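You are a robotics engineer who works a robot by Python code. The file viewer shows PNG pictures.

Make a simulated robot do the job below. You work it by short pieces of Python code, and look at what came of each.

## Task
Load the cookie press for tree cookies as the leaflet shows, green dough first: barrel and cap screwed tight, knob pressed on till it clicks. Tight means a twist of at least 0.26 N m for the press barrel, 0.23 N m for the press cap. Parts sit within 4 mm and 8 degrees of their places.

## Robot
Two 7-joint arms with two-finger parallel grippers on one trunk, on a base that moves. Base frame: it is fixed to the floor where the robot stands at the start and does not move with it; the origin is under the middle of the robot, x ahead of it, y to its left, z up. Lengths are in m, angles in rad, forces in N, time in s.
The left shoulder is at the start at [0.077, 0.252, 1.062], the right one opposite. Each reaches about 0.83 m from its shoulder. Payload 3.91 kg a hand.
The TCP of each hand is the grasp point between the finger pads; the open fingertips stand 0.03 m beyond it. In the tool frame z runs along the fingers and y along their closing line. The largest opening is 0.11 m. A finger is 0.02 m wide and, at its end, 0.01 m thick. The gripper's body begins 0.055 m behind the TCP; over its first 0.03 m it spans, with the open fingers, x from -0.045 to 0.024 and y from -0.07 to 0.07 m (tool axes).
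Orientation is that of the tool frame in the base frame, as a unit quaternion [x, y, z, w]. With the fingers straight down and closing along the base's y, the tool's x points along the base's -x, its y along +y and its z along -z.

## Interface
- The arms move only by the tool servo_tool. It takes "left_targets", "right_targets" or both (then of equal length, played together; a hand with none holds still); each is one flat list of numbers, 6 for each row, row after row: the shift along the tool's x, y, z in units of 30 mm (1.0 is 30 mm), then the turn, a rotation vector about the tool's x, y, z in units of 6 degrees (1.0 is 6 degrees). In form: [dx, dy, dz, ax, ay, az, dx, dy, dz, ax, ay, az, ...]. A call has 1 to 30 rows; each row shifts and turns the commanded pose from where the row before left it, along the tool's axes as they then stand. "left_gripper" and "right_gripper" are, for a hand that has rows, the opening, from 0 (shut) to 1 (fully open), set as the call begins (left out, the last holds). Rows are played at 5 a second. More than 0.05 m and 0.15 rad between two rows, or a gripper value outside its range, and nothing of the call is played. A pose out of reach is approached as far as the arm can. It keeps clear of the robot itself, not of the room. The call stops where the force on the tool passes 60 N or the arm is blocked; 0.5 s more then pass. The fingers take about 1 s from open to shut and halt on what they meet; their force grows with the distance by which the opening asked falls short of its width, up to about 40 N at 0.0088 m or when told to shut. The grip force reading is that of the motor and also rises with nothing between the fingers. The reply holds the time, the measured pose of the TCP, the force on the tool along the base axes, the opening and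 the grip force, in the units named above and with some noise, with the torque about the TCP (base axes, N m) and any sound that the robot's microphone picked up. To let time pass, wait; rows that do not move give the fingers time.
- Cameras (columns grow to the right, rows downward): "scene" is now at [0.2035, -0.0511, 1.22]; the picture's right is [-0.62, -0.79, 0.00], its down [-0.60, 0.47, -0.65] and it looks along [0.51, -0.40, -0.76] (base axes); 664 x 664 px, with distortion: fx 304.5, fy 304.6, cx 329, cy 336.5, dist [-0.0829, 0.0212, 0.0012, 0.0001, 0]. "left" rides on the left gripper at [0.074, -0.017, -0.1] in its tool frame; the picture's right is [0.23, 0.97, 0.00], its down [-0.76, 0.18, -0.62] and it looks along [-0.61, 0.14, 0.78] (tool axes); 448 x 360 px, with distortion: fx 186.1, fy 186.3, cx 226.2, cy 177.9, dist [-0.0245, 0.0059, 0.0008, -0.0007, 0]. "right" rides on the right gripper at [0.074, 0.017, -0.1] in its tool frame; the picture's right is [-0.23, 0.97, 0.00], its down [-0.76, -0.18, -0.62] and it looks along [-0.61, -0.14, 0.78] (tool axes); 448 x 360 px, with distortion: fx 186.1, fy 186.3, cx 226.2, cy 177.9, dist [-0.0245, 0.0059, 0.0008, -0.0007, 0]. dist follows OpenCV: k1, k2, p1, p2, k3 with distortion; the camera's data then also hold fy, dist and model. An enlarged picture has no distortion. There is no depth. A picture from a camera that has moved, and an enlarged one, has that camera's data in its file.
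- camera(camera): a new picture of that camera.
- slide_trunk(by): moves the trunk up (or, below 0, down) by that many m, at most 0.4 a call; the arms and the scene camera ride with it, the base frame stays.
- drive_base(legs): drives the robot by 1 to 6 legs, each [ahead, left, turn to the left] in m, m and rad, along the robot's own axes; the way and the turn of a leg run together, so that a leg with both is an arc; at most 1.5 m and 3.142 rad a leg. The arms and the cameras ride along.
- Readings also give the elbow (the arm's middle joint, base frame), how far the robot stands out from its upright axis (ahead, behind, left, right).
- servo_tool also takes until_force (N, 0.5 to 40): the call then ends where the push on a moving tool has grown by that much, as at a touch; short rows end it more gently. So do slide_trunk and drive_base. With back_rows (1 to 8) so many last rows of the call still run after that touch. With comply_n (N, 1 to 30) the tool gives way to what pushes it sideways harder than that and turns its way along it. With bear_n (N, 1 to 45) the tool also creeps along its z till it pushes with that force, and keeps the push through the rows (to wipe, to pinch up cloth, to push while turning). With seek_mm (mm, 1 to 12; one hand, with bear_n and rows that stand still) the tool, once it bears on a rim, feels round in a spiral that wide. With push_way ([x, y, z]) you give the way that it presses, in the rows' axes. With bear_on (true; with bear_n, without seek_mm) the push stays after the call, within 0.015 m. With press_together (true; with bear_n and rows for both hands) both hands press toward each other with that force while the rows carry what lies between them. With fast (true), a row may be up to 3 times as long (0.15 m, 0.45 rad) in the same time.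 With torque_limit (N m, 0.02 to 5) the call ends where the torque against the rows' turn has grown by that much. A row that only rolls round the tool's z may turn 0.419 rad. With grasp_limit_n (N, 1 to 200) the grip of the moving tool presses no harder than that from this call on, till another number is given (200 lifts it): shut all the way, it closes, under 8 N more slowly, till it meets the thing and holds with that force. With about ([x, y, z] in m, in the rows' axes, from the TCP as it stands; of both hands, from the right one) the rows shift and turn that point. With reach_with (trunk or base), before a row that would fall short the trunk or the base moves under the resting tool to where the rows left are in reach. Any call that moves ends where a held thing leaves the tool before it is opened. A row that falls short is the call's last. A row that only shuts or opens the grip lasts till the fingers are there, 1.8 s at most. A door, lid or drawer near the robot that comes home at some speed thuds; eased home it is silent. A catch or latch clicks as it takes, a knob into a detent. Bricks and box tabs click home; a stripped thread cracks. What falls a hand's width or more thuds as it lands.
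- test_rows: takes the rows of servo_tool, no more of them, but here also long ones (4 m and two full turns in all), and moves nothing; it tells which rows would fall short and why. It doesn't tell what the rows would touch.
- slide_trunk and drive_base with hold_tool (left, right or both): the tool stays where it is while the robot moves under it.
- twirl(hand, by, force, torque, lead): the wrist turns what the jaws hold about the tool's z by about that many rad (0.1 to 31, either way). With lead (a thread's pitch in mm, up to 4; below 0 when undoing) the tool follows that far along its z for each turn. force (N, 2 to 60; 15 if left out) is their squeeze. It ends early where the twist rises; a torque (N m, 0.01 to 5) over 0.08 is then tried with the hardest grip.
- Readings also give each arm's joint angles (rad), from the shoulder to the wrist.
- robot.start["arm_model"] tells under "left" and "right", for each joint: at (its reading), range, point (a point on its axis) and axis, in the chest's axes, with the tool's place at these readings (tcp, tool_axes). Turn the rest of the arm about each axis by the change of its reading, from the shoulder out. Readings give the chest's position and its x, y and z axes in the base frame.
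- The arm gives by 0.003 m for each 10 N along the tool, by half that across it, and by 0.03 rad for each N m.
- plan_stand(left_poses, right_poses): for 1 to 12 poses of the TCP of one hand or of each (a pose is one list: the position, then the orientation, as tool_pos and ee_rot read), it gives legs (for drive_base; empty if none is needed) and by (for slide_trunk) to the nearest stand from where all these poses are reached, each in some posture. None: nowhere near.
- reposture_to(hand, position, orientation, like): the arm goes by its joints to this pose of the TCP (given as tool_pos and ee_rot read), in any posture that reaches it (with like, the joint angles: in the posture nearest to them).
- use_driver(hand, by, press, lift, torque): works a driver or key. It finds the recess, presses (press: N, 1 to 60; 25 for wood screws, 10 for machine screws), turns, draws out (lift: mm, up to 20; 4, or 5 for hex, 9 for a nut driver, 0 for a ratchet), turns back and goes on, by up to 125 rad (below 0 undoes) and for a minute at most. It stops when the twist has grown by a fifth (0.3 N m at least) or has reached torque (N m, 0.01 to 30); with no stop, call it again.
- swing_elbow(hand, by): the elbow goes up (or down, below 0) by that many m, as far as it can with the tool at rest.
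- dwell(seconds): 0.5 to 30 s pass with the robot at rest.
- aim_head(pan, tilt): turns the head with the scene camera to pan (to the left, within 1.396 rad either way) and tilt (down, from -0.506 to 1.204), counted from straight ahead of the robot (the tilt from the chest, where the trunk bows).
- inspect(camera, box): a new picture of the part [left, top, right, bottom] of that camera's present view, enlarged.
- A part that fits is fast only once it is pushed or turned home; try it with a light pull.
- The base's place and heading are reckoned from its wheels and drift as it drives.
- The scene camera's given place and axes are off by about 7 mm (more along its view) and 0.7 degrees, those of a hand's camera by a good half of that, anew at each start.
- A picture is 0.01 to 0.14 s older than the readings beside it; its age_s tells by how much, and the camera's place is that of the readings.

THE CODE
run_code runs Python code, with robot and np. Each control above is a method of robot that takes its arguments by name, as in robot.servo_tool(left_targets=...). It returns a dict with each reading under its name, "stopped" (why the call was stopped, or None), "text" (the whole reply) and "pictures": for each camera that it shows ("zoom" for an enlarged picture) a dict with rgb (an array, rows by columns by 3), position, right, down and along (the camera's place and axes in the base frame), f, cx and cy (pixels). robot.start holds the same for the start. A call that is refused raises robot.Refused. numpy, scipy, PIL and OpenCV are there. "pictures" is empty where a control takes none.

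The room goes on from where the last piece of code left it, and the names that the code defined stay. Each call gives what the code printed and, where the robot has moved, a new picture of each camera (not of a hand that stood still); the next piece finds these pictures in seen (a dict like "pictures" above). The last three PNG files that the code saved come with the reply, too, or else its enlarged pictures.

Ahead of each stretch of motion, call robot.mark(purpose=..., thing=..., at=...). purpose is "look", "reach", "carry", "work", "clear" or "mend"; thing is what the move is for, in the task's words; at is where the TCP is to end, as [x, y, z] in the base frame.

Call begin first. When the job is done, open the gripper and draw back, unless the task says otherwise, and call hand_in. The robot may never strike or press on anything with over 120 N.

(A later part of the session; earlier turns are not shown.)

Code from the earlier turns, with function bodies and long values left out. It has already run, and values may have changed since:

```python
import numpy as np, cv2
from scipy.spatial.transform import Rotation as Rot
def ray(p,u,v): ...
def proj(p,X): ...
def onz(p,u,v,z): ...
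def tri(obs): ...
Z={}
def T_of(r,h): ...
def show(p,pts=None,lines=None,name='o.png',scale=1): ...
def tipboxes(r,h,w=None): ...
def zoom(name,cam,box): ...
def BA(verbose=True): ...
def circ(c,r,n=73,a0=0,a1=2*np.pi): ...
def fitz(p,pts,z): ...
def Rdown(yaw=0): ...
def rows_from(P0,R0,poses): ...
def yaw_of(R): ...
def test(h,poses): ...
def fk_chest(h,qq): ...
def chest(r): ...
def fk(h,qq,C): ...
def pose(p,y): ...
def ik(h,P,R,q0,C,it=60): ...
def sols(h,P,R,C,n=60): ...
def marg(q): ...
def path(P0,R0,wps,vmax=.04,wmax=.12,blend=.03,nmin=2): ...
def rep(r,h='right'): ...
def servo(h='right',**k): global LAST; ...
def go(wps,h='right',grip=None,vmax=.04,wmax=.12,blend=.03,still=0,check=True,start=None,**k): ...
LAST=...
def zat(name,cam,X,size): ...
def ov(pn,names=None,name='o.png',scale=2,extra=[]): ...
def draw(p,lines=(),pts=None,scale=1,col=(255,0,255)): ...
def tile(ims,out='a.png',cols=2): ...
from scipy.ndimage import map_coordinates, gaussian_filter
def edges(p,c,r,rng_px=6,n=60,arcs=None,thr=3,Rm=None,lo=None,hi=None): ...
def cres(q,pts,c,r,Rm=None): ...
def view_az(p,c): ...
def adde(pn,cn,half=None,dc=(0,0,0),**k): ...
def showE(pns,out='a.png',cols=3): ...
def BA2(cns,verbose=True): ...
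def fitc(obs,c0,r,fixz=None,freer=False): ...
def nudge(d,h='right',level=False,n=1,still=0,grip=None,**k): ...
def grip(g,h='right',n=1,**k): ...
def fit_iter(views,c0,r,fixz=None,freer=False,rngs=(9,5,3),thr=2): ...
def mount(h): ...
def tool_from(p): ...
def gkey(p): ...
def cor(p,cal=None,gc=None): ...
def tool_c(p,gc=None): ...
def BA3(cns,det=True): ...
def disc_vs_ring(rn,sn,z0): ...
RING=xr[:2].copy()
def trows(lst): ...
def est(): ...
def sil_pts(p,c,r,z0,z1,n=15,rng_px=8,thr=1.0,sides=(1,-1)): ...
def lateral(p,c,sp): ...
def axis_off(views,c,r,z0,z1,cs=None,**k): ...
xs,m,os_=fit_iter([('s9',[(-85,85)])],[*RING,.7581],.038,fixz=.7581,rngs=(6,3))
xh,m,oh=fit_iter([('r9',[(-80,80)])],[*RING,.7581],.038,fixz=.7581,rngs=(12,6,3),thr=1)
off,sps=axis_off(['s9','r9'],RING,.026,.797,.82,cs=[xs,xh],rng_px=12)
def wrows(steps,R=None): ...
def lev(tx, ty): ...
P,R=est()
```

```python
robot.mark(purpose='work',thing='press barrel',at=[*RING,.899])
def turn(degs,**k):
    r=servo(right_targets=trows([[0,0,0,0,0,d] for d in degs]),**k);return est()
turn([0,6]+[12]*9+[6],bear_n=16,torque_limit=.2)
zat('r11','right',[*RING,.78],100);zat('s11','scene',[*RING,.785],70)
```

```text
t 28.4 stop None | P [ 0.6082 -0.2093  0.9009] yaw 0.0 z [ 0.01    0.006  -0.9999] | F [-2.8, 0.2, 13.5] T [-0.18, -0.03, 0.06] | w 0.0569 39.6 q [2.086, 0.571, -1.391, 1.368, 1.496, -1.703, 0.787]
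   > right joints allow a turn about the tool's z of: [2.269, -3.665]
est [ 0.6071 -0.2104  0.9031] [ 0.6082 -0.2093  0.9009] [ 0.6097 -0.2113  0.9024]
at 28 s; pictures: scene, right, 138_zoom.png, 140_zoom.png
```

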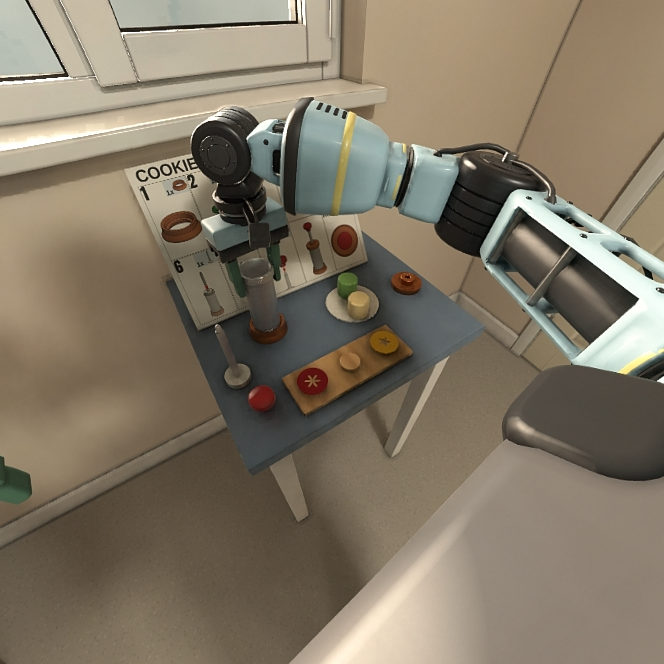

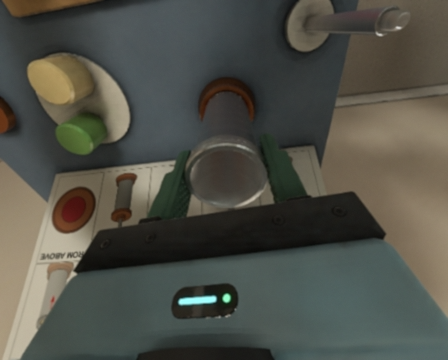

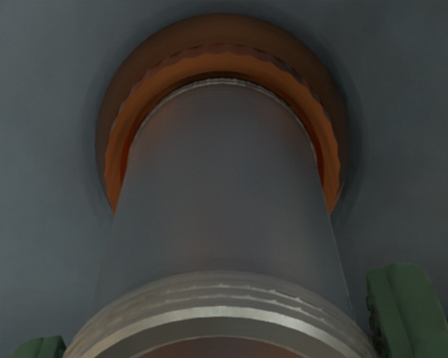

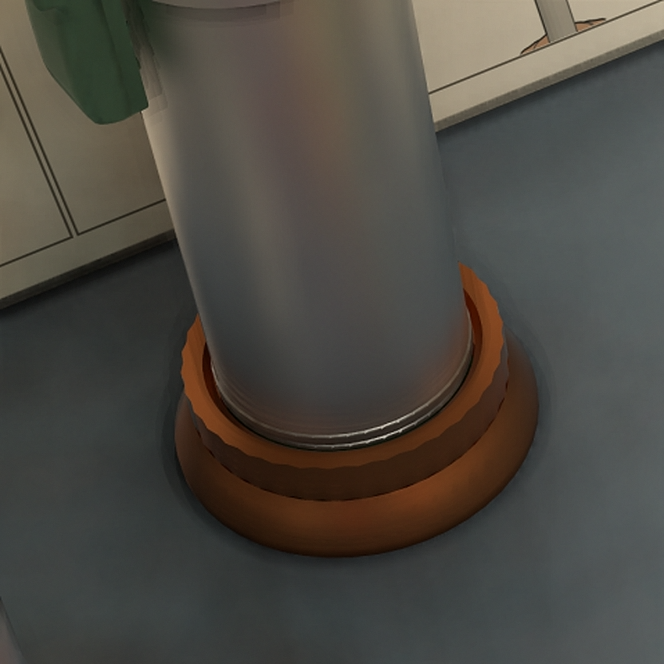

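```python
turn([6]+[12]*9+[6],bear_n=16,torque_limit=.2)
zat('r12','right',[*RING,.78],100);zat('s12','scene',[*RING,.785],70)
```

```text
t 31.0 stop None | P [ 0.609  -0.2096  0.9005] yaw -120.0 z [ 0.0025  0.0037 -1.    ] | F [-2.0, 1.0, 13.0] T [0.12, 0.05, 0.04] | w 0.057 39.0 q [1.991, 0.545, -1.237, 1.361, 1.391, -1.791, 2.868]
   > right joints allow a turn about the tool's z of: [0.175, -5.76]
est [ 0.6099 -0.2098  0.9007] [ 0.609  -0.2096  0.9005] [ 0.6103 -0.2102  0.9002]
at 31 s; pictures: scene, right, 145_zoom.png, 147_zoom.png
```

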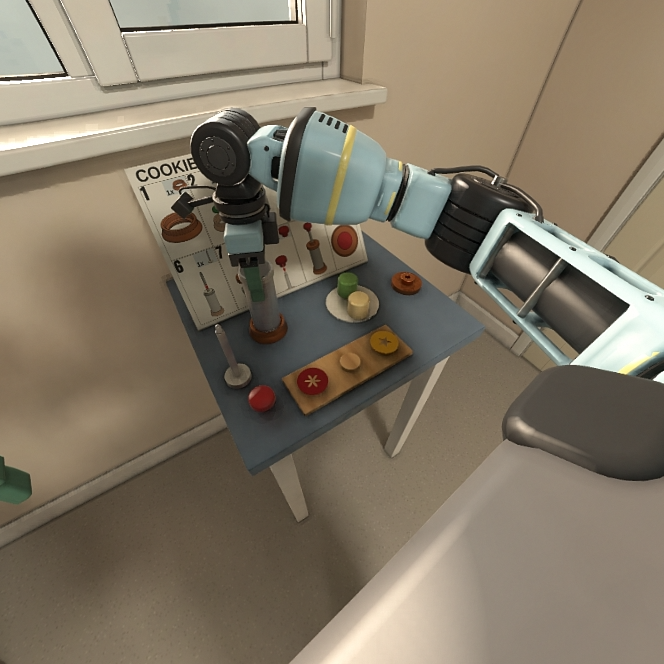

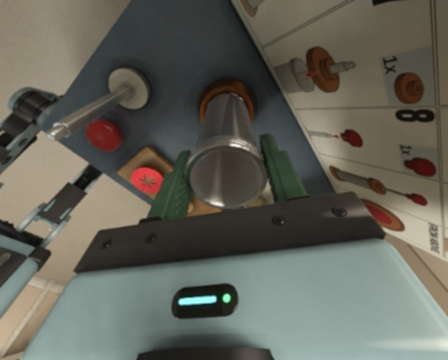

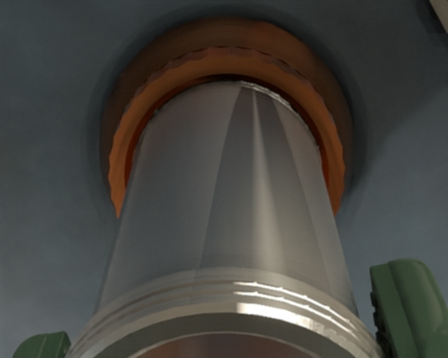

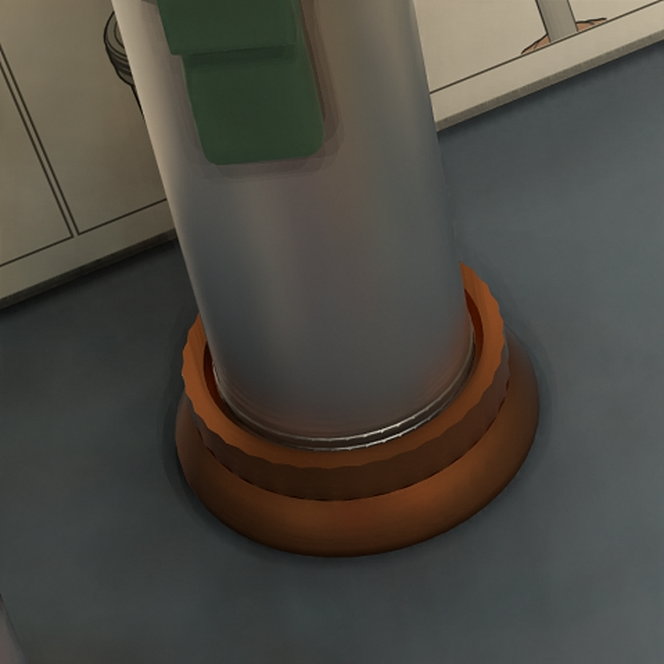

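```python
robot.mark(purpose='work',thing='press barrel',at=[*RING,.899])
servo(right_targets=trows([[0,0,-.002],[0,0,-.0015]]),right_gripper=.64)
servo(right_targets=trows([[0,0,0,0,0,-12]]+[[0,0,0,0,0,-23]]*12+[[0,0,0,0,0,-12]]))
P,R=est()
zat('r13','right',[*RING,.9],170);zat('s13','scene',[*RING,.86],140)
P,R=tool_c(Z['r13'])
xb,m,ob=fit_iter([('r13',[(110,250)])],P+R@[0,0,-.005],.0285,fixz=P[2]+.0055,rngs=(8,4,3));print('bar top',xb,m,'tool',R.T@(xb[:3]-P))
```

```text
t 31.9 stop None | P [ 0.6107 -0.2106  0.8949] yaw -120.0 z [ 0.0025  0.0037 -1.    ] | F [0.2, 0.3, 0.2] T [0.05, 0.05, -0.02] | w 0.0708 0.1 q [1.983, 0.55, -1.237, 1.368, 1.386, -1.785, 2.869]
   > right joints allow a turn about the tool's z of: [0.175, -5.76]
t 35.1 stop None | P [ 0.6105 -0.2114  0.8936] yaw 179.8 z [-0.004 -0.004 -1.   ] | F [-1.1, -0.7, -0.1] T [-0.02, -0.03, 0.03] | w 0.0708 0.1 q [2.08, 0.564, -1.403, 1.36, 1.494, -1.702, -2.351]
   > right joints allow a turn about the tool's z of: [5.411, -0.524]
est [ 0.6101 -0.2111  0.8957] [ 0.6105 -0.2114  0.8936] [ 0.6107 -0.2098  0.8951]
bar top [ 0.607  -0.2092  0.9012  0.0285] 0.26965176723279716 tool [-0.0031 -0.0019 -0.0055]
at 35 s; pictures: scene, right, 153_zoom.png, 155_zoom.png
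```

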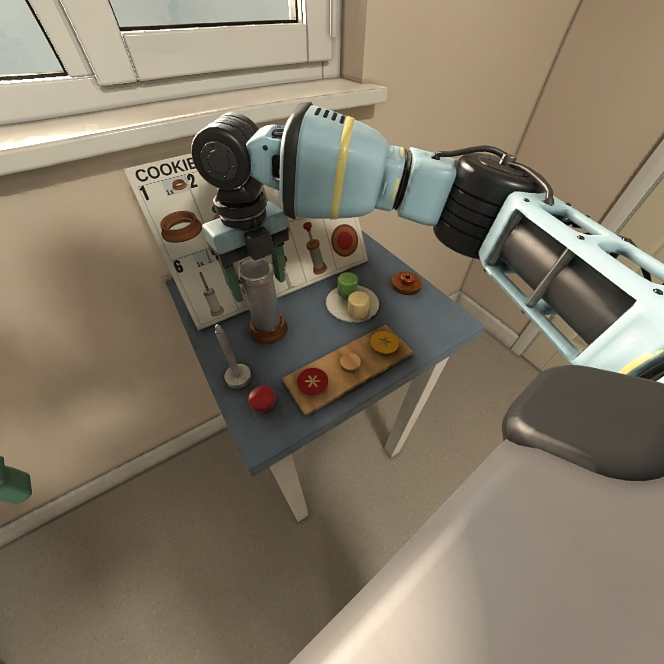

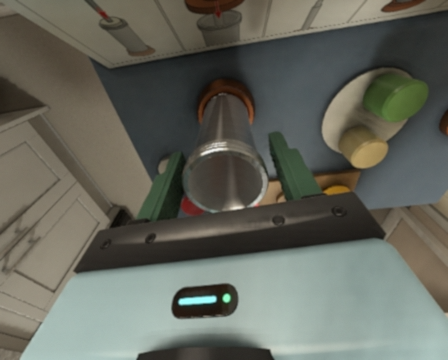

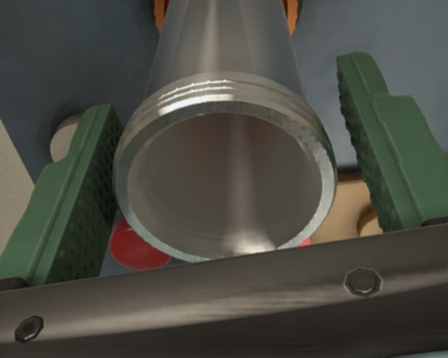

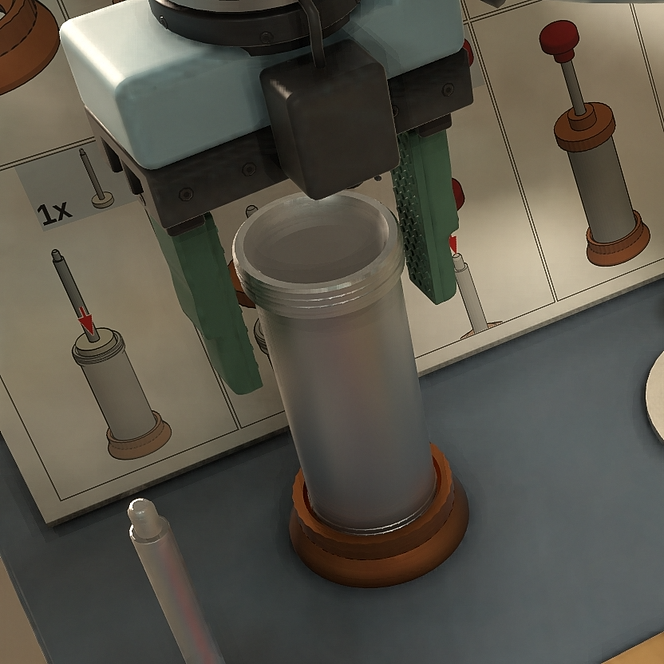

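```python
pts=[(127,180),(140,143),(175,119),(215,112),(260,117),(298,135),(321,170),(316,205),(297,232),(135,215),(160,240)]
for dz in(.009,.0105,.012):
    c,r_,e=fitz(Z['r13'],pts,P[2]+dz);print(dz,c,r_,e,R.T@(c-P))
xs,m,os_=fit_iter([('s13',[(-85,85)])],[*RING,.7581],.038,fixz=.7581,rngs=(6,3));print('ring scene',xs,m)
c,r_,e=fitz(Z['s13'],[(243,250),(262,218),(305,202),(350,203),(385,222),(389,240),(365,270),(315,284),(265,278)],.906);print(c,r_,e)
```

```text
0.009 [ 0.6078 -0.2096  0.9047] 0.0256264079722252 0.0004944259571349717 [-0.0023 -0.0015 -0.009 ]
0.0105 [ 0.6091 -0.2099  0.9062] 0.02522833354749964 0.0004867456638703513 [-0.001  -0.0011 -0.0105]
0.012 [ 0.6103 -0.2102  0.9077] 0.024830259122769347 0.0004790653706062825 [ 0.0003 -0.0008 -0.012 ]
ring scene [ 0.6091 -0.2099  0.7581  0.038 ] 0.008456383384591617
[ 0.6075 -0.209   0.906 ] 0.02437079007350308 0.0012023067456634548
at 35 s; pictures: none, as the robot has not moved
```

```python
servo(right_targets=wrows([[-.0014,.001,.001,*lev(-.002,-.002)],[0,0,0]]),right_gripper=.55)
grip(0)
turn([0,6]+[12]*24+[6],bear_n=20,torque_limit=.14)
zat('r14','right',[*RING,.78],100);zat('s14','scene',[*RING,.785],70)
```

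```text
t 35.6 stop None | P [ 0.609  -0.2097  0.8957] yaw -180.0 z [ 0.004  0.002 -1.   ] | F [0.0, -0.2, -0.1] T [0.03, -0.01, 0.04] | w 0.0608 0.0 q [2.079, 0.571, -1.398, 1.374, 1.496, -1.698, -2.346]
   > right joints allow a turn about the tool's z of: [5.411, -0.524]
t 36.4 stop None | P [ 0.609  -0.2098  0.8958] yaw -180.0 z [ 0.004  0.004 -1.   ] | F [0.0, -0.4, 0.1] T [0.03, -0.01, 0.01] | w 0.0567 39.6 q [2.079, 0.571, -1.396, 1.374, 1.496, -1.696, -2.346]
   > right joints allow a turn about the tool's z of: [5.411, -0.524]
t 42.2 stop None | P [ 0.6095 -0.2104  0.8917] yaw -119.7 z [ 0.0104  0.006  -0.9999] | F [2.1, -1.4, 19.3] T [-0.06, 0.12, 0.06] | w 0.0566 39.1 q [1.785, 0.463, -0.901, 1.374, 1.129, -1.965, 2.803]
   > right joints allow a turn about the tool's z of: [0.175, -5.76]
est [ 0.6082 -0.2114  0.8932] [ 0.6095 -0.2104  0.8917] [ 0.6088 -0.2109  0.8916]
at 42 s; pictures: scene, right, 162_zoom.png, 164_zoom.png
```

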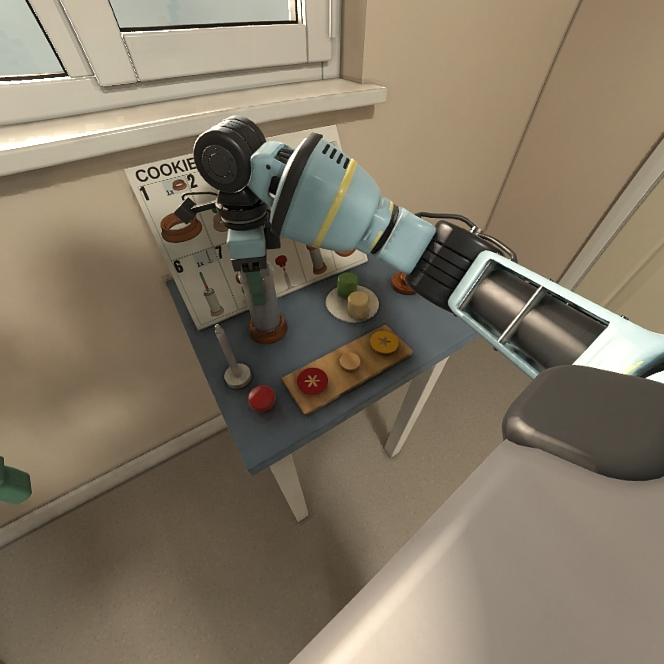

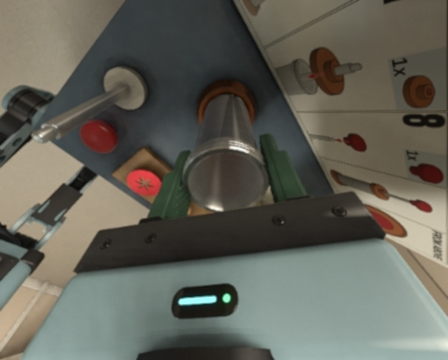

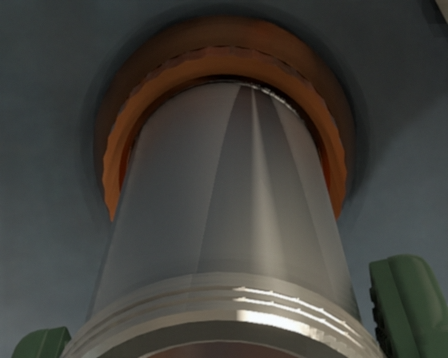

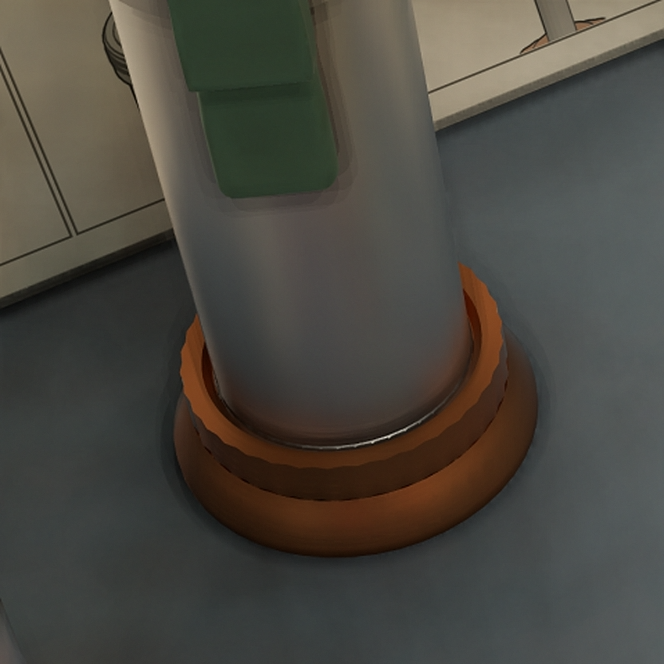

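```python
servo(right_targets=trows([[0,0,-.006],[0,0,-.006]]),right_gripper=.64)
servo(right_targets=trows([[0,0,0,0,0,-12]]+[[0,0,0,0,0,-21.6]]*10+[[0,0,0,0,0,-12]]))
P,R=est();print(LAST['right_elbow'])
zat('r15','right',[*RING,.9],170);zat('s15','scene',[*RING,.86],140)
```

```text
t 43.0 stop None | P [ 0.6084 -0.2106  0.8921] yaw -119.8 z [ 0.0045  0.0003 -1.    ] | F [0.7, -0.3, -0.1] T [-0.03, 0.01, 0.02] | w 0.0705 0.1 q [1.822, 0.482, -0.963, 1.379, 1.182, -1.939, 2.827]
   > right joints allow a turn about the tool's z of: [0.175, -5.76]
t 45.8 stop None | P [ 0.6085 -0.2103  0.8926] yaw 120.2 z [-0.0035  0.002  -1.    ] | F [0.0, 0.1, 1.0] T [-0.03, 0.0, 0.0] | w 0.0705 0.1 q [2.04, 0.562, -1.34, 1.368, 1.459, -1.73, -1.309]
   > right joints allow a turn about the tool's z of: [4.363, -1.571]
est [ 0.6085 -0.2097  0.8933] [ 0.6085 -0.2103  0.8926] [ 0.6082 -0.2099  0.893 ]
[0.3765, -0.4054, 1.0365]
at 46 s; pictures: scene, right, 170_zoom.png, 172_zoom.png
```

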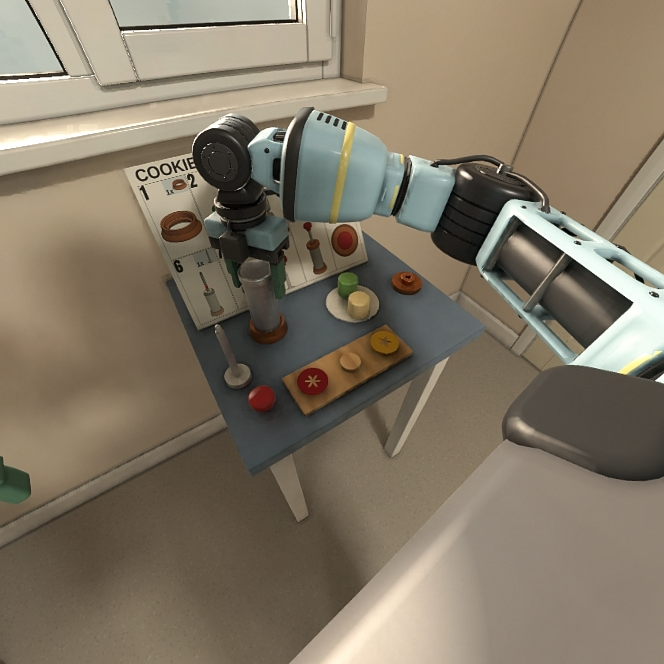

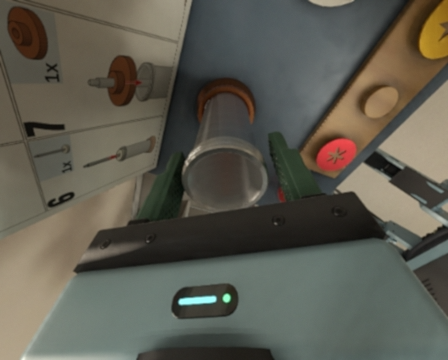

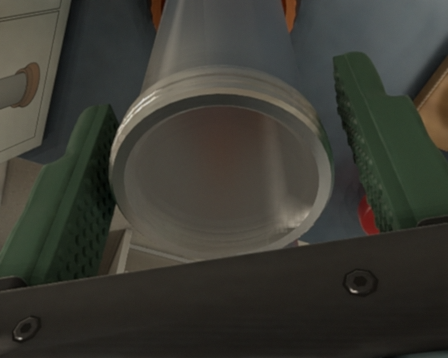

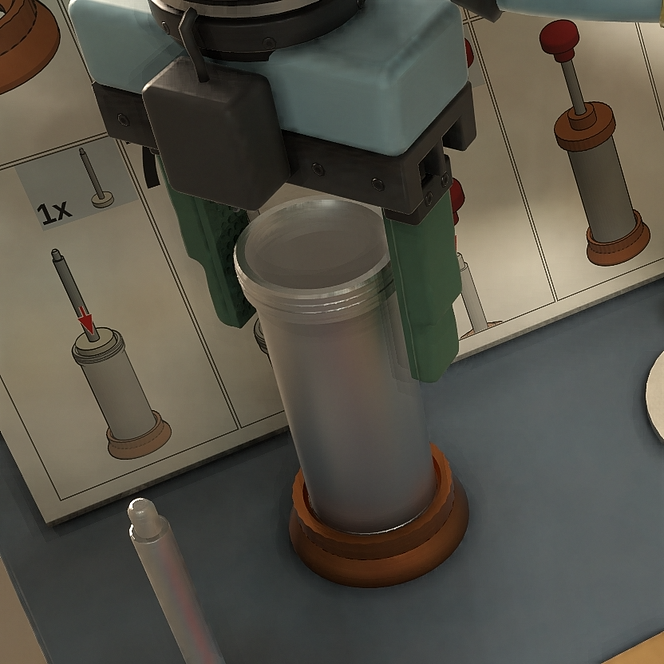

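```python
servo(right_targets=wrows([[.0006,.0003,0]]),right_gripper=0)
turn([0,5]+[9]*25+[5],bear_n=22,torque_limit=.15)
zat('r16','right',[*RING,.78],100);zat('s16','scene',[*RING,.785],70)
```

```text
t 46.9 stop None | P [ 0.6103 -0.2094  0.8916] yaw 119.7 z [-0.0045  0.0003 -1.    ] | F [-0.7, -0.2, 0.4] T [0.05, 0.02, -0.01] | w 0.057 40.3 q [2.04, 0.559, -1.34, 1.363, 1.454, -1.73, -1.302]
   > right joints allow a turn about the tool's z of: [4.363, -1.571]
t 52.0 stop stopped in row 23 (right hand): the torque grew by the amount asked; the commanded pose is now the measured one | P [ 0.6121 -0.2111  0.8829] yaw -58.3 z [ 0.0111  0.0076 -0.9999] | F [0.7, -0.3, 0.6] T [-0.04, -0.03, 0.01] | w 0.0566 37.3 q [1.852, 0.51, -1.049, 1.374, 1.236, -1.868, 1.763]
   > right joints allow a turn about the tool's z of: [1.222, -4.712]
   > stopped in row 23 (right hand): the torque grew by the amount asked; the commanded pose is now the measured one
est [ 0.6106 -0.2115  0.8832] [ 0.6121 -0.2111  0.8829] [ 0.6106 -0.2109  0.8831]
at 52 s; pictures: scene, right, 178_zoom.png, 180_zoom.png
```

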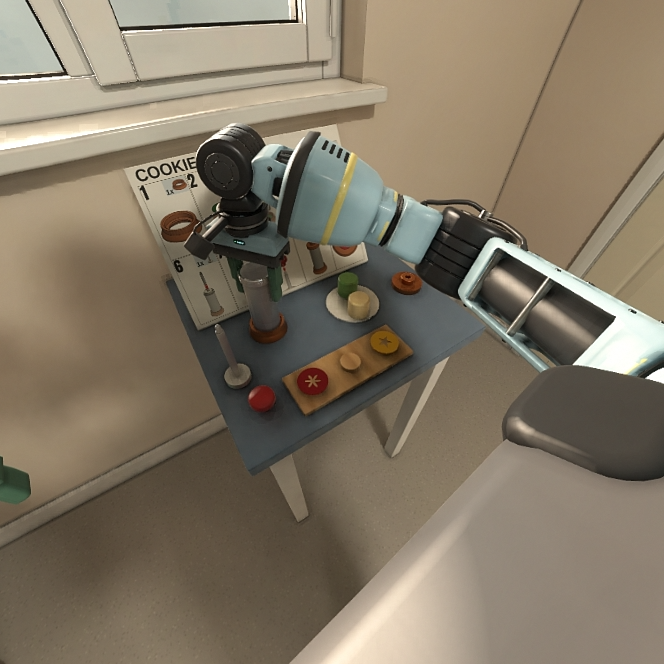

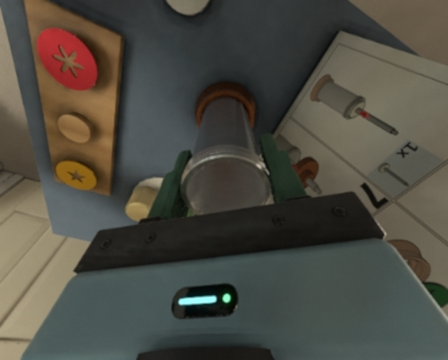

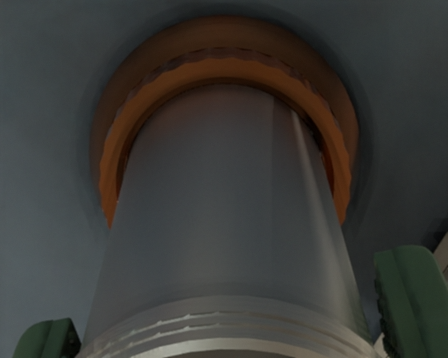

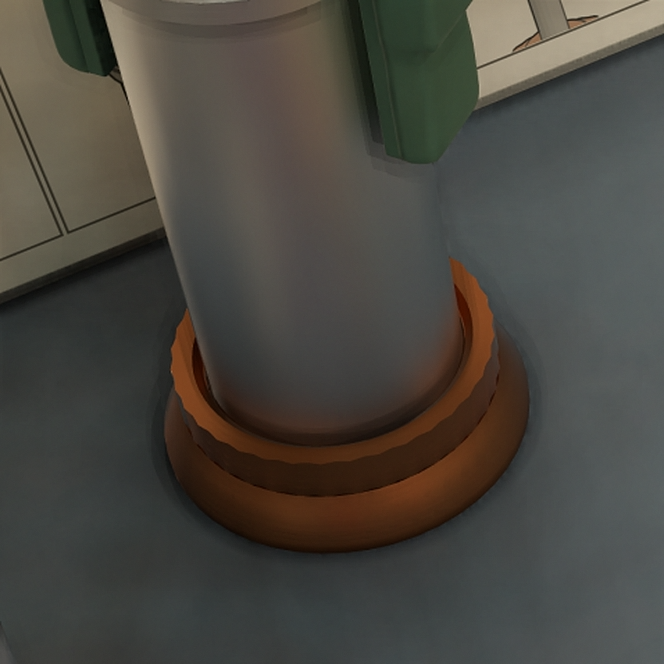

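```python
turn([0,0]+[2]*24,bear_n=19,torque_limit=.34)
zat('r17','right',[*RING,.78],100);zat('s17','scene',[*RING,.785],70)
```

```text
t 61.2 stop None | P [ 0.6115 -0.2088  0.8817] yaw -105.4 z [ 0.022   0.0042 -0.9997] | F [-0.5, 0.5, 20.6] T [-0.22, -0.11, 0.32] | w 0.0567 38.0 q [1.789, 0.473, -0.939, 1.375, 1.138, -1.923, 2.559]
   > right joints allow a turn about the tool's z of: [0.349, -5.585]
est [ 0.6106 -0.2081  0.8836] [ 0.6115 -0.2088  0.8817] [ 0.6113 -0.208   0.8821]
at 61 s; pictures: scene, right, 185_zoom.png, 187_zoom.png
```

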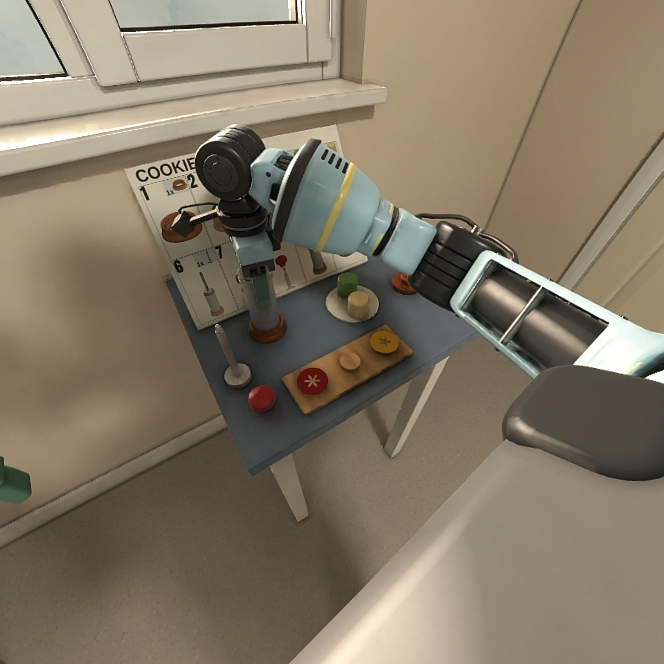

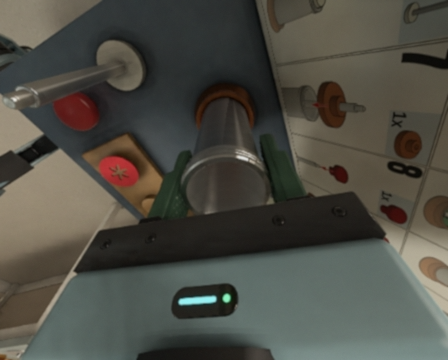

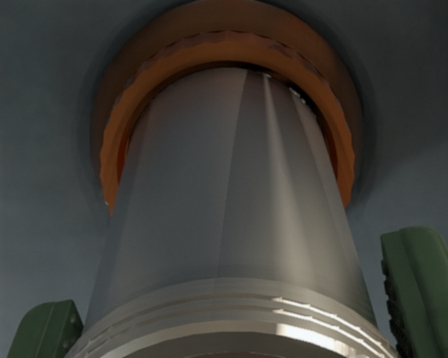

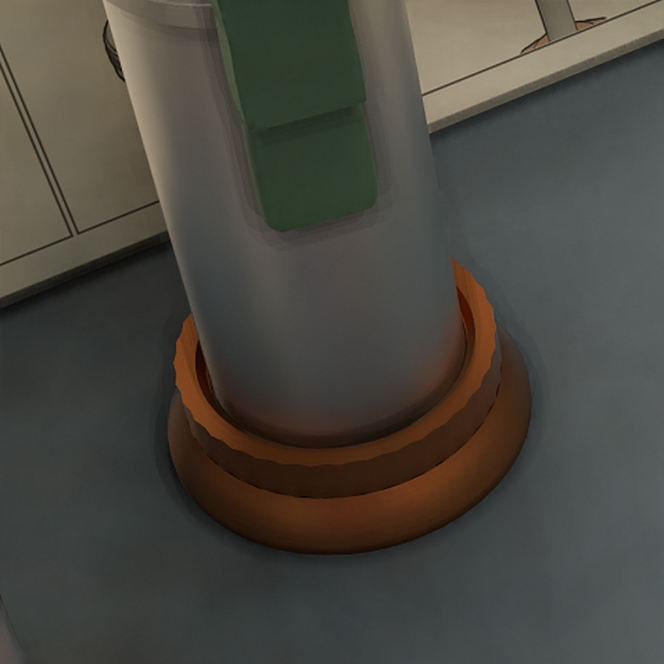

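```python
turn([0]+[2]*8+[0],bear_n=25,torque_limit=.1)
zat('r18','right',[*RING,.78],100);zat('s18','scene',[*RING,.785],70)
```

```text
t 64.5 stop None | P [ 0.6119 -0.2103  0.8796] yaw -121.4 z [ 0.0184  0.008  -0.9998] | F [1.2, -1.4, 25.3] T [0.07, 0.2, 0.35] | w 0.0567 38.7 q [1.759, 0.459, -0.895, 1.372, 1.105, -1.943, 2.822]
   > right joints allow a turn about the tool's z of: [0.175, -5.934]
est [ 0.611  -0.2094  0.8789] [ 0.6119 -0.2103  0.8796] [ 0.6104 -0.2086  0.8782]
at 65 s; pictures: scene, right, 192_zoom.png, 194_zoom.png
```

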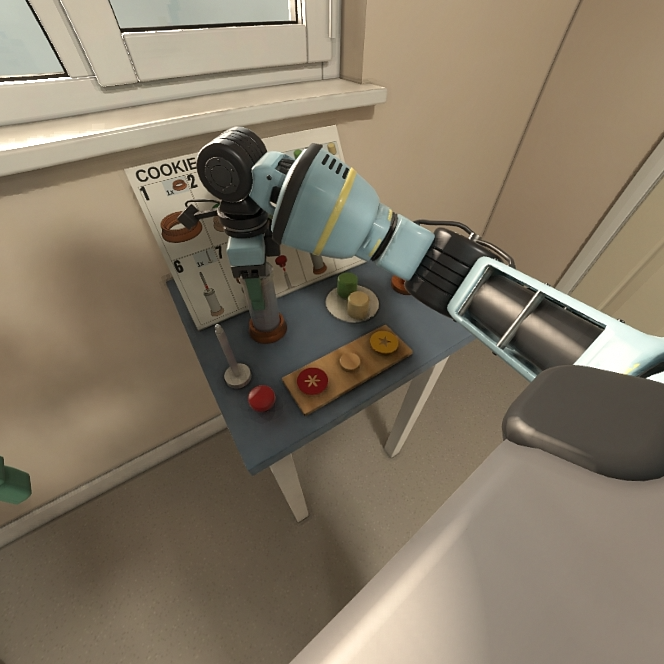

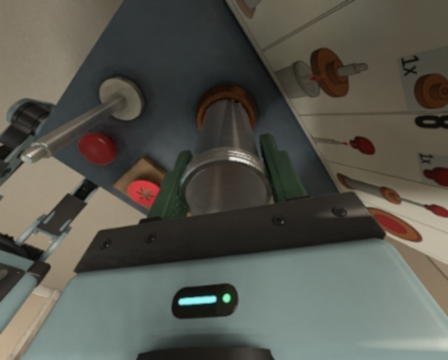

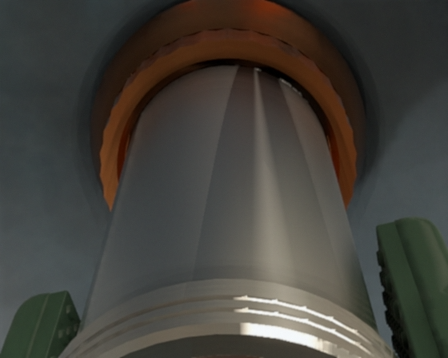

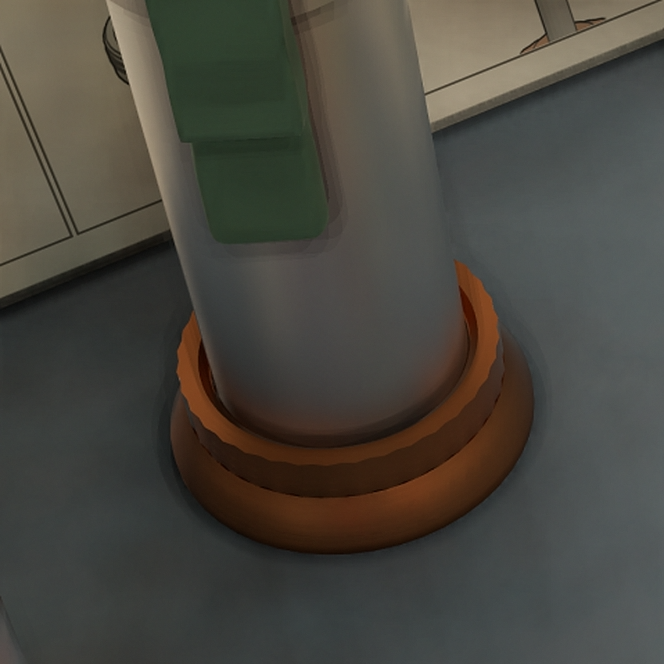

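```python
def knurl(pn):
    p=Z[pn];q=cor(p)
    x,m,_=fit_iter([(pn,[(-85,85)])],[*RING,.7581],.038,fixz=.7581,rngs=(14,6,3),thr=1)
    az=view_az(p,x);t=np.radians(az+np.linspace(-80,80,321));rr=np.linspace(.031,.035,41)
    img=gaussian_filter(p['rgb'].astype(float),(.7,.7,0))[...,0];out=[]
    for a in t:
        Pp=proj(q,np.c_[x[0]+rr*np.cos(a),x[1]+rr*np.sin(a),np.full(41,.780)]);v=map_coordinates(img,[Pp[:,1],Pp[:,0]],order=1)
        g=np.clip(-np.gradient(v),0,None)**2;out.append((g*rr).sum()/(g.sum()+1e-9))
    out=np.array(out);out-=np.polyval(np.polyfit(t-t.mean(),out,5),t-t.mean())
    S={n:(out*np.exp(-1j*n*t)).sum() for n in range(20,60)};n=max(S,key=lambda k:abs(S[k]))
    return x[:2],n,{k:round(float(-np.degrees(np.angle(S[k]))/k),1) for k in(n,)}
for pn in('s9','s10','s11','s12','s14','s16','s17','s18'): print(pn,knurl(pn))
```

```text
s9 (array([ 0.6088, -0.2099]), 36, {36: -5.0})
s10 (array([ 0.6088, -0.2102]), 36, {36: -4.9})
s11 (array([ 0.609 , -0.2099]), 36, {36: 4.6})
s12 (array([ 0.609, -0.21 ]), 36, {36: 4.5})
s14 (array([ 0.6091, -0.2098]), 36, {36: 4.5})
s16 (array([ 0.61  , -0.2102]), 36, {36: -4.7})
s17 (array([ 0.6104, -0.209 ]), 36, {36: 1.1})
s18 (array([ 0.6101, -0.2096]), 36, {36: -4.6})
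at 65 s; pictures: none, as the robot has not moved
```

```python
robot.mark(purpose='clear',thing='press barrel',at=[.610,-.2096,.95])
servo(right_targets=trows([[0,0,-.008],[0,0,-.008],[0,0,-.004]]),right_gripper=.68)
P,R=est()
GD=np.array([.588,-.396]);YD=np.array([.529,-.374])
robot.mark(purpose='reach',thing='green dough',at=[*GD,.825])
go([([P[0],P[1],.965],-105),([.592,-.35,.965],-45),([*GD,.90],-20),([*GD,.825],-20)],start=(P,R),blend=.025,still=1)
P,R=est()
zat('r19','right',[*GD,.80],150);zat('s19','scene',[*GD,.80],80);zat('s19b','scene',[*RING,.84],125)
```

```text
t 65.6 stop None | P [ 0.6125 -0.209   0.8853] yaw -122.3 z [ 0.0059  0.0101 -0.9999] | F [-0.1, 0.5, 0.2] T [-0.02, -0.03, 0.02] | w 0.0745 0.0 q [1.801, 0.473, -0.948, 1.361, 1.159, -1.929, 2.848]
   > right joints allow a turn about the tool's z of: [0.175, -5.934]
est [ 0.6124 -0.2108  0.8863] [ 0.6125 -0.209   0.8853] [ 0.6123 -0.2104  0.8852]
t 69.8 stop None | P [ 0.5862 -0.3959  0.8256] yaw -20.1 z [-0.0007 -0.0039 -1.    ] | F [0.2, 0.2, 0.2] T [-0.04, 0.01, -0.01] | w 0.0745 0.0 q [1.908, 0.925, -1.354, 1.388, 1.428, -1.583, 0.796]
   > right joints allow a turn about the tool's z of: [2.094, -3.665]
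est [ 0.5854 -0.395   0.8276] [ 0.5862 -0.3959  0.8256] [ 0.5855 -0.3948  0.8255]
at 70 s; pictures: scene, right, 202_zoom.png, 204_zoom.png, 206_zoom.png
```

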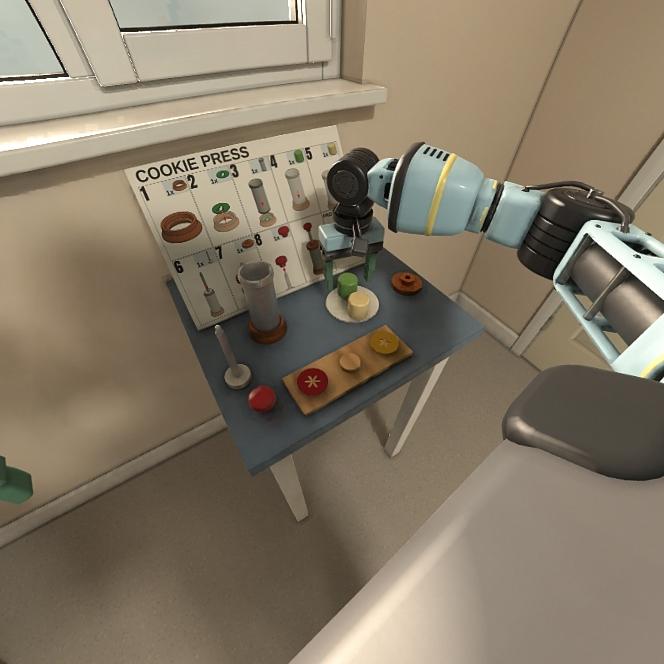

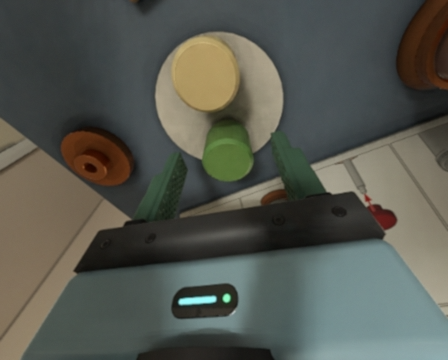

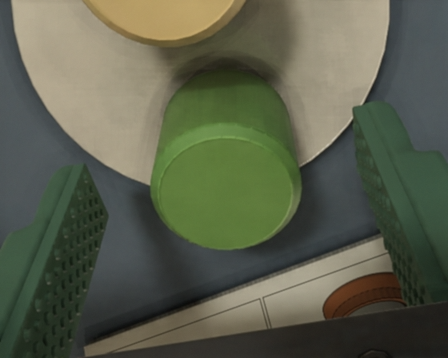

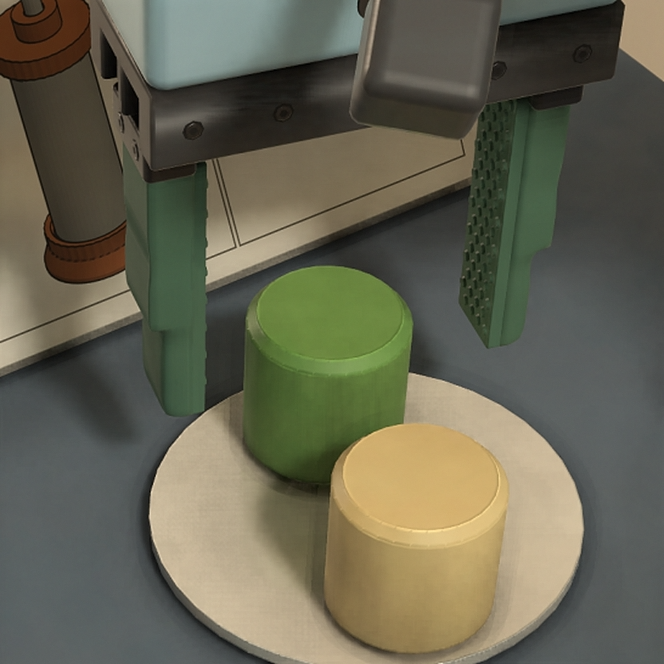

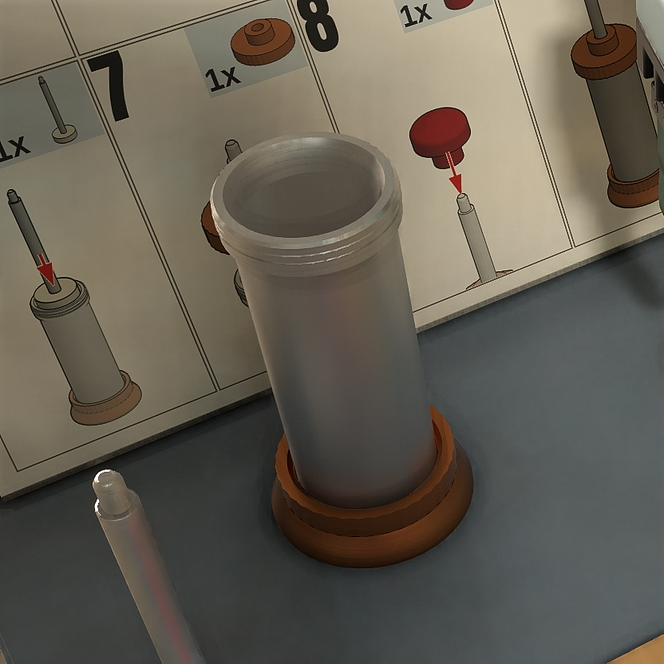

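```python
P,R=tool_c(Z['r19'])
ptsG=[(160,190),(172,158),(200,141),(230,138),(265,147),(288,170),(293,195),(282,226),(255,244),(225,249),(190,241),(167,220)]
ptsS=[(258,315),(270,283),(300,269),(330,266),(370,275),(396,297),(402,318),(385,346),(350,359),(320,360),(285,352),(264,335)]
for z in(.803,.805,.807,.809):
    c,r_,e=fitz(Z['r19'],ptsG,z);c2,r2,e2=fitz(Z['s19'],ptsS,z);print(z,'hand',c,round(r_,4),round(e,4),'tool',R.T@(c-P),'scene',c2,round(r2,4),round(e2,4))
xs,m,os_=fit_iter([('s19b',[(-85,85)])],[*RING,.7581],.038,fixz=.7581,rngs=(8,5,3));print('ring scene',xs,m);RING=xs[:2].copy()
for z in(.900,.902,.904):
    xb,m,ob=fit_iter([('s19b',[(100,260)])],[*RING,z],.0285,fixz=z,rngs=(8,4,3));print('bar top',xb,m)
print(fitz(Z['s19b'],[(223,200),(240,160),(285,140),(330,138),(370,152),(386,178),(370,212),(330,232),(290,238),(245,228)],.902))
```

```text
0.803 hand [ 0.5918 -0.3979  0.803 ] 0.0193 0.0003 tool [-0.007  -0.0004  0.0246] scene [ 0.5919 -0.3988  0.803 ] 0.0187 0.0006
0.805 hand [ 0.5906 -0.3972  0.805 ] 0.019 0.0003 tool [-0.0057 -0.0001  0.0226] scene [ 0.5901 -0.3972  0.805 ] 0.0186 0.0006
0.807 hand [ 0.5895 -0.3964  0.807 ] 0.0187 0.0003 tool [-0.0043  0.0002  0.0206] scene [ 0.5883 -0.3955  0.807 ] 0.0185 0.0006
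0.809 hand [ 0.5884 -0.3957  0.809 ] 0.0184 0.0003 tool [-0.003   0.0005  0.0186] scene [ 0.5865 -0.3938  0.809 ] 0.0184 0.0006
ring scene [ 0.6102 -0.2096  0.7581  0.038 ] 0.01154571797647441
bar top [ 0.611  -0.208   0.9     0.0285] 0.167350452136815
bar top [ 0.6103 -0.2095  0.902   0.0285] 0.081293947062588
bar top [ 0.6076 -0.2084  0.904   0.0285] 0.06702288935882031
(array([ 0.6106, -0.2099,  0.902 ]), np.float64(0.02527138054588127), np.float64(0.000509972129227855))
at 70 s; pictures: none, as the robot has not moved
```

```python
servo(right_targets=trows([[-.005,0,.0035],[0,0,0]]),right_gripper=.5)
grip(0,grasp_limit_n=10)
P,R=est()
zat('r20','right',[*GD,.80],150)
Pc,Rc=tool_c(Z['r20'])
xg,m,og=fit_iter([('r20',[(100,260)])],Pc+Rc@[0,0,.019],.0188,fixz=Pc[2]-.019,rngs=(8,4,3));print(xg,m,Rc.T@(xg[:3]-Pc))
robot.mark(purpose='carry',thing='green dough',at=[*RING,.975])
go([([P[0],P[1],.90],-20),([P[0]+.004,P[1]+.05,.99],-20),([*RING,.99],-20),([*RING,.972],-20)],start=(P,R),vmax=.035,still=2)
P,R=est()
zat('r21','right',[*RING,.915],130);zat('s21','scene',[*RING,.925],80)
```

```text
t 70.4 stop None | P [ 0.591  -0.3984  0.8225] yaw -20.1 z [-0.0007 -0.0039 -1.    ] | F [-0.4, 0.4, 0.8] T [0.01, 0.02, 0.01] | w 0.0548 0.1 q [1.906, 0.913, -1.354, 1.356, 1.424, -1.578, 0.778]
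   > right joints allow a turn about the tool's z of: [2.269, -3.665]
t 71.8 stop None | P [ 0.591  -0.3984  0.8227] yaw -20.1 z [-0.0007 -0.0039 -1.    ] | F [0.3, -0.1, -0.3] T [-0.04, -0.02, -0.01] | w 0.0416 8.6 q [1.906, 0.913, -1.354, 1.356, 1.422, -1.578, 0.778]
   > right joints allow a turn about the tool's z of: [2.269, -3.665]
est [ 0.5899 -0.3973  0.8243] [ 0.591  -0.3984  0.8227] [ 0.5905 -0.3982  0.8227]
[ 0.5899 -0.3981  0.8053  0.0188] 0.09822581163763854 [-0.0003 -0.0007  0.019 ]
t 74.7 stop None | P [ 0.6093 -0.2103  0.9709] yaw -20.1 z [ 0.0063  0.0009 -1.    ] | F [0.6, -1.1, -1.1] T [-0.01, 0.0, 0.06] | w 0.0416 9.1 q [2.206, 0.545, -1.368, 1.323, 1.567, -1.812, 1.134]
   > right joints allow a turn about the tool's z of: [1.745, -4.014]
est [ 0.6088 -0.2099  0.9718] [ 0.6093 -0.2103  0.9709] [ 0.6088 -0.21    0.9712]
at 75 s; pictures: scene, right, 212_zoom.png, 217_zoom.png, 219_zoom.png
```

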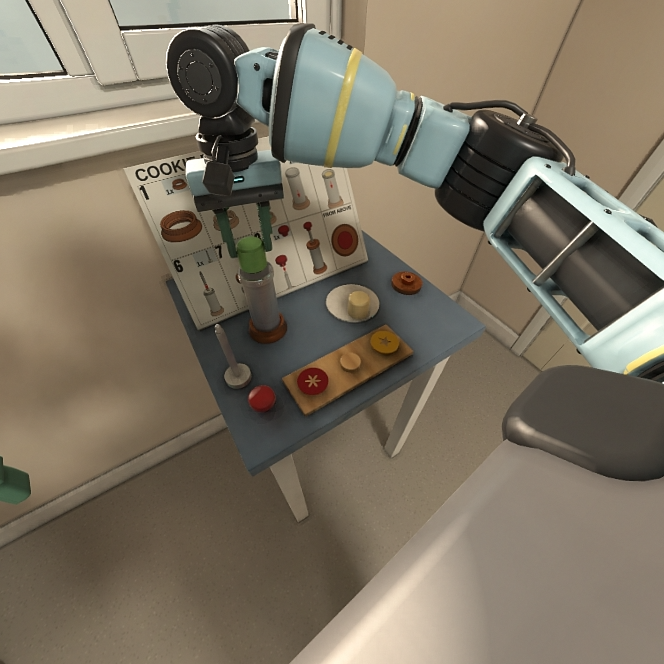

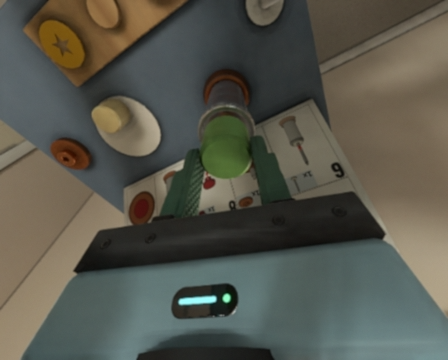

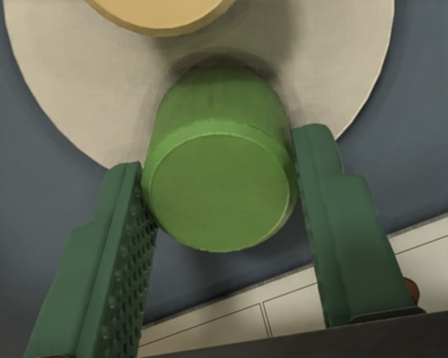

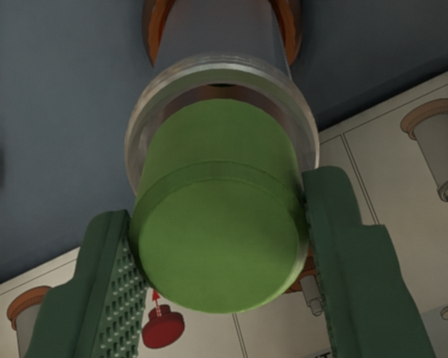

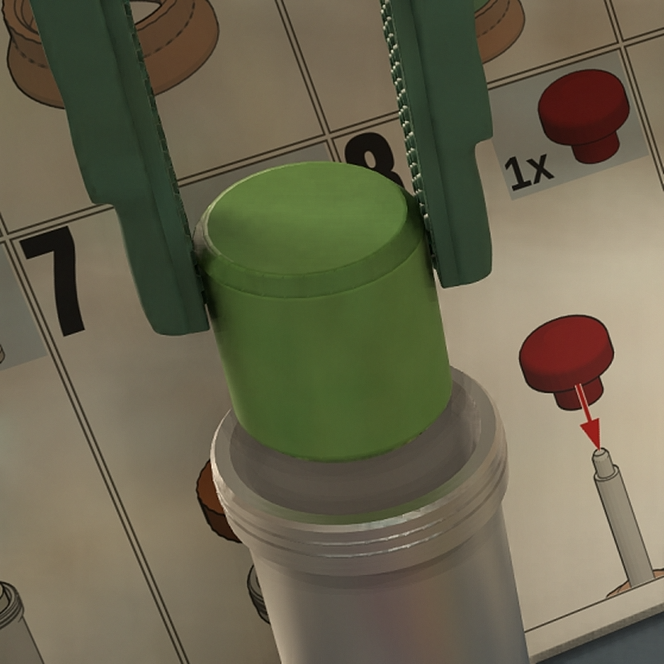

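```python
def dough_check(rn,sn):
    Pc,Rc=tool_c(Z[rn])
    xg,m,og=fit_iter([(rn,[(100,260)])],Pc+Rc@[0,0,.019],.0188,fixz=Pc[2]-.019,rngs=(8,4,3));print('dough top',xg,m,Rc.T@(xg[:3]-Pc))
    xs,m,os_=fit_iter([(sn,[(115,245)])],xg,.0188,fixz=xg[2],rngs=(10,5,3));print('dough top scene',xs,m)
    L=[circ(xg[:3],.0188),circ([*RING,.902],.0253),circ([*RING,.902],.0285),circ([*RING,.7581],.038),circ([xg[0],xg[1],xg[2]-.043],.019)]
    tile([draw(Z[rn],L,og[0][1],2),draw(Z[sn],L,os_[0][1],1.08)])
dough_check('r21','s21')
```

```text
dough top [ 0.6083 -0.2106  0.9528  0.0188] 0.05756813340925568 [ 0.0002 -0.001   0.019 ]
dough top scene [ 0.6096 -0.209   0.9528  0.0188] 0.043628071371110855
at 75 s; pictures: a.png
```

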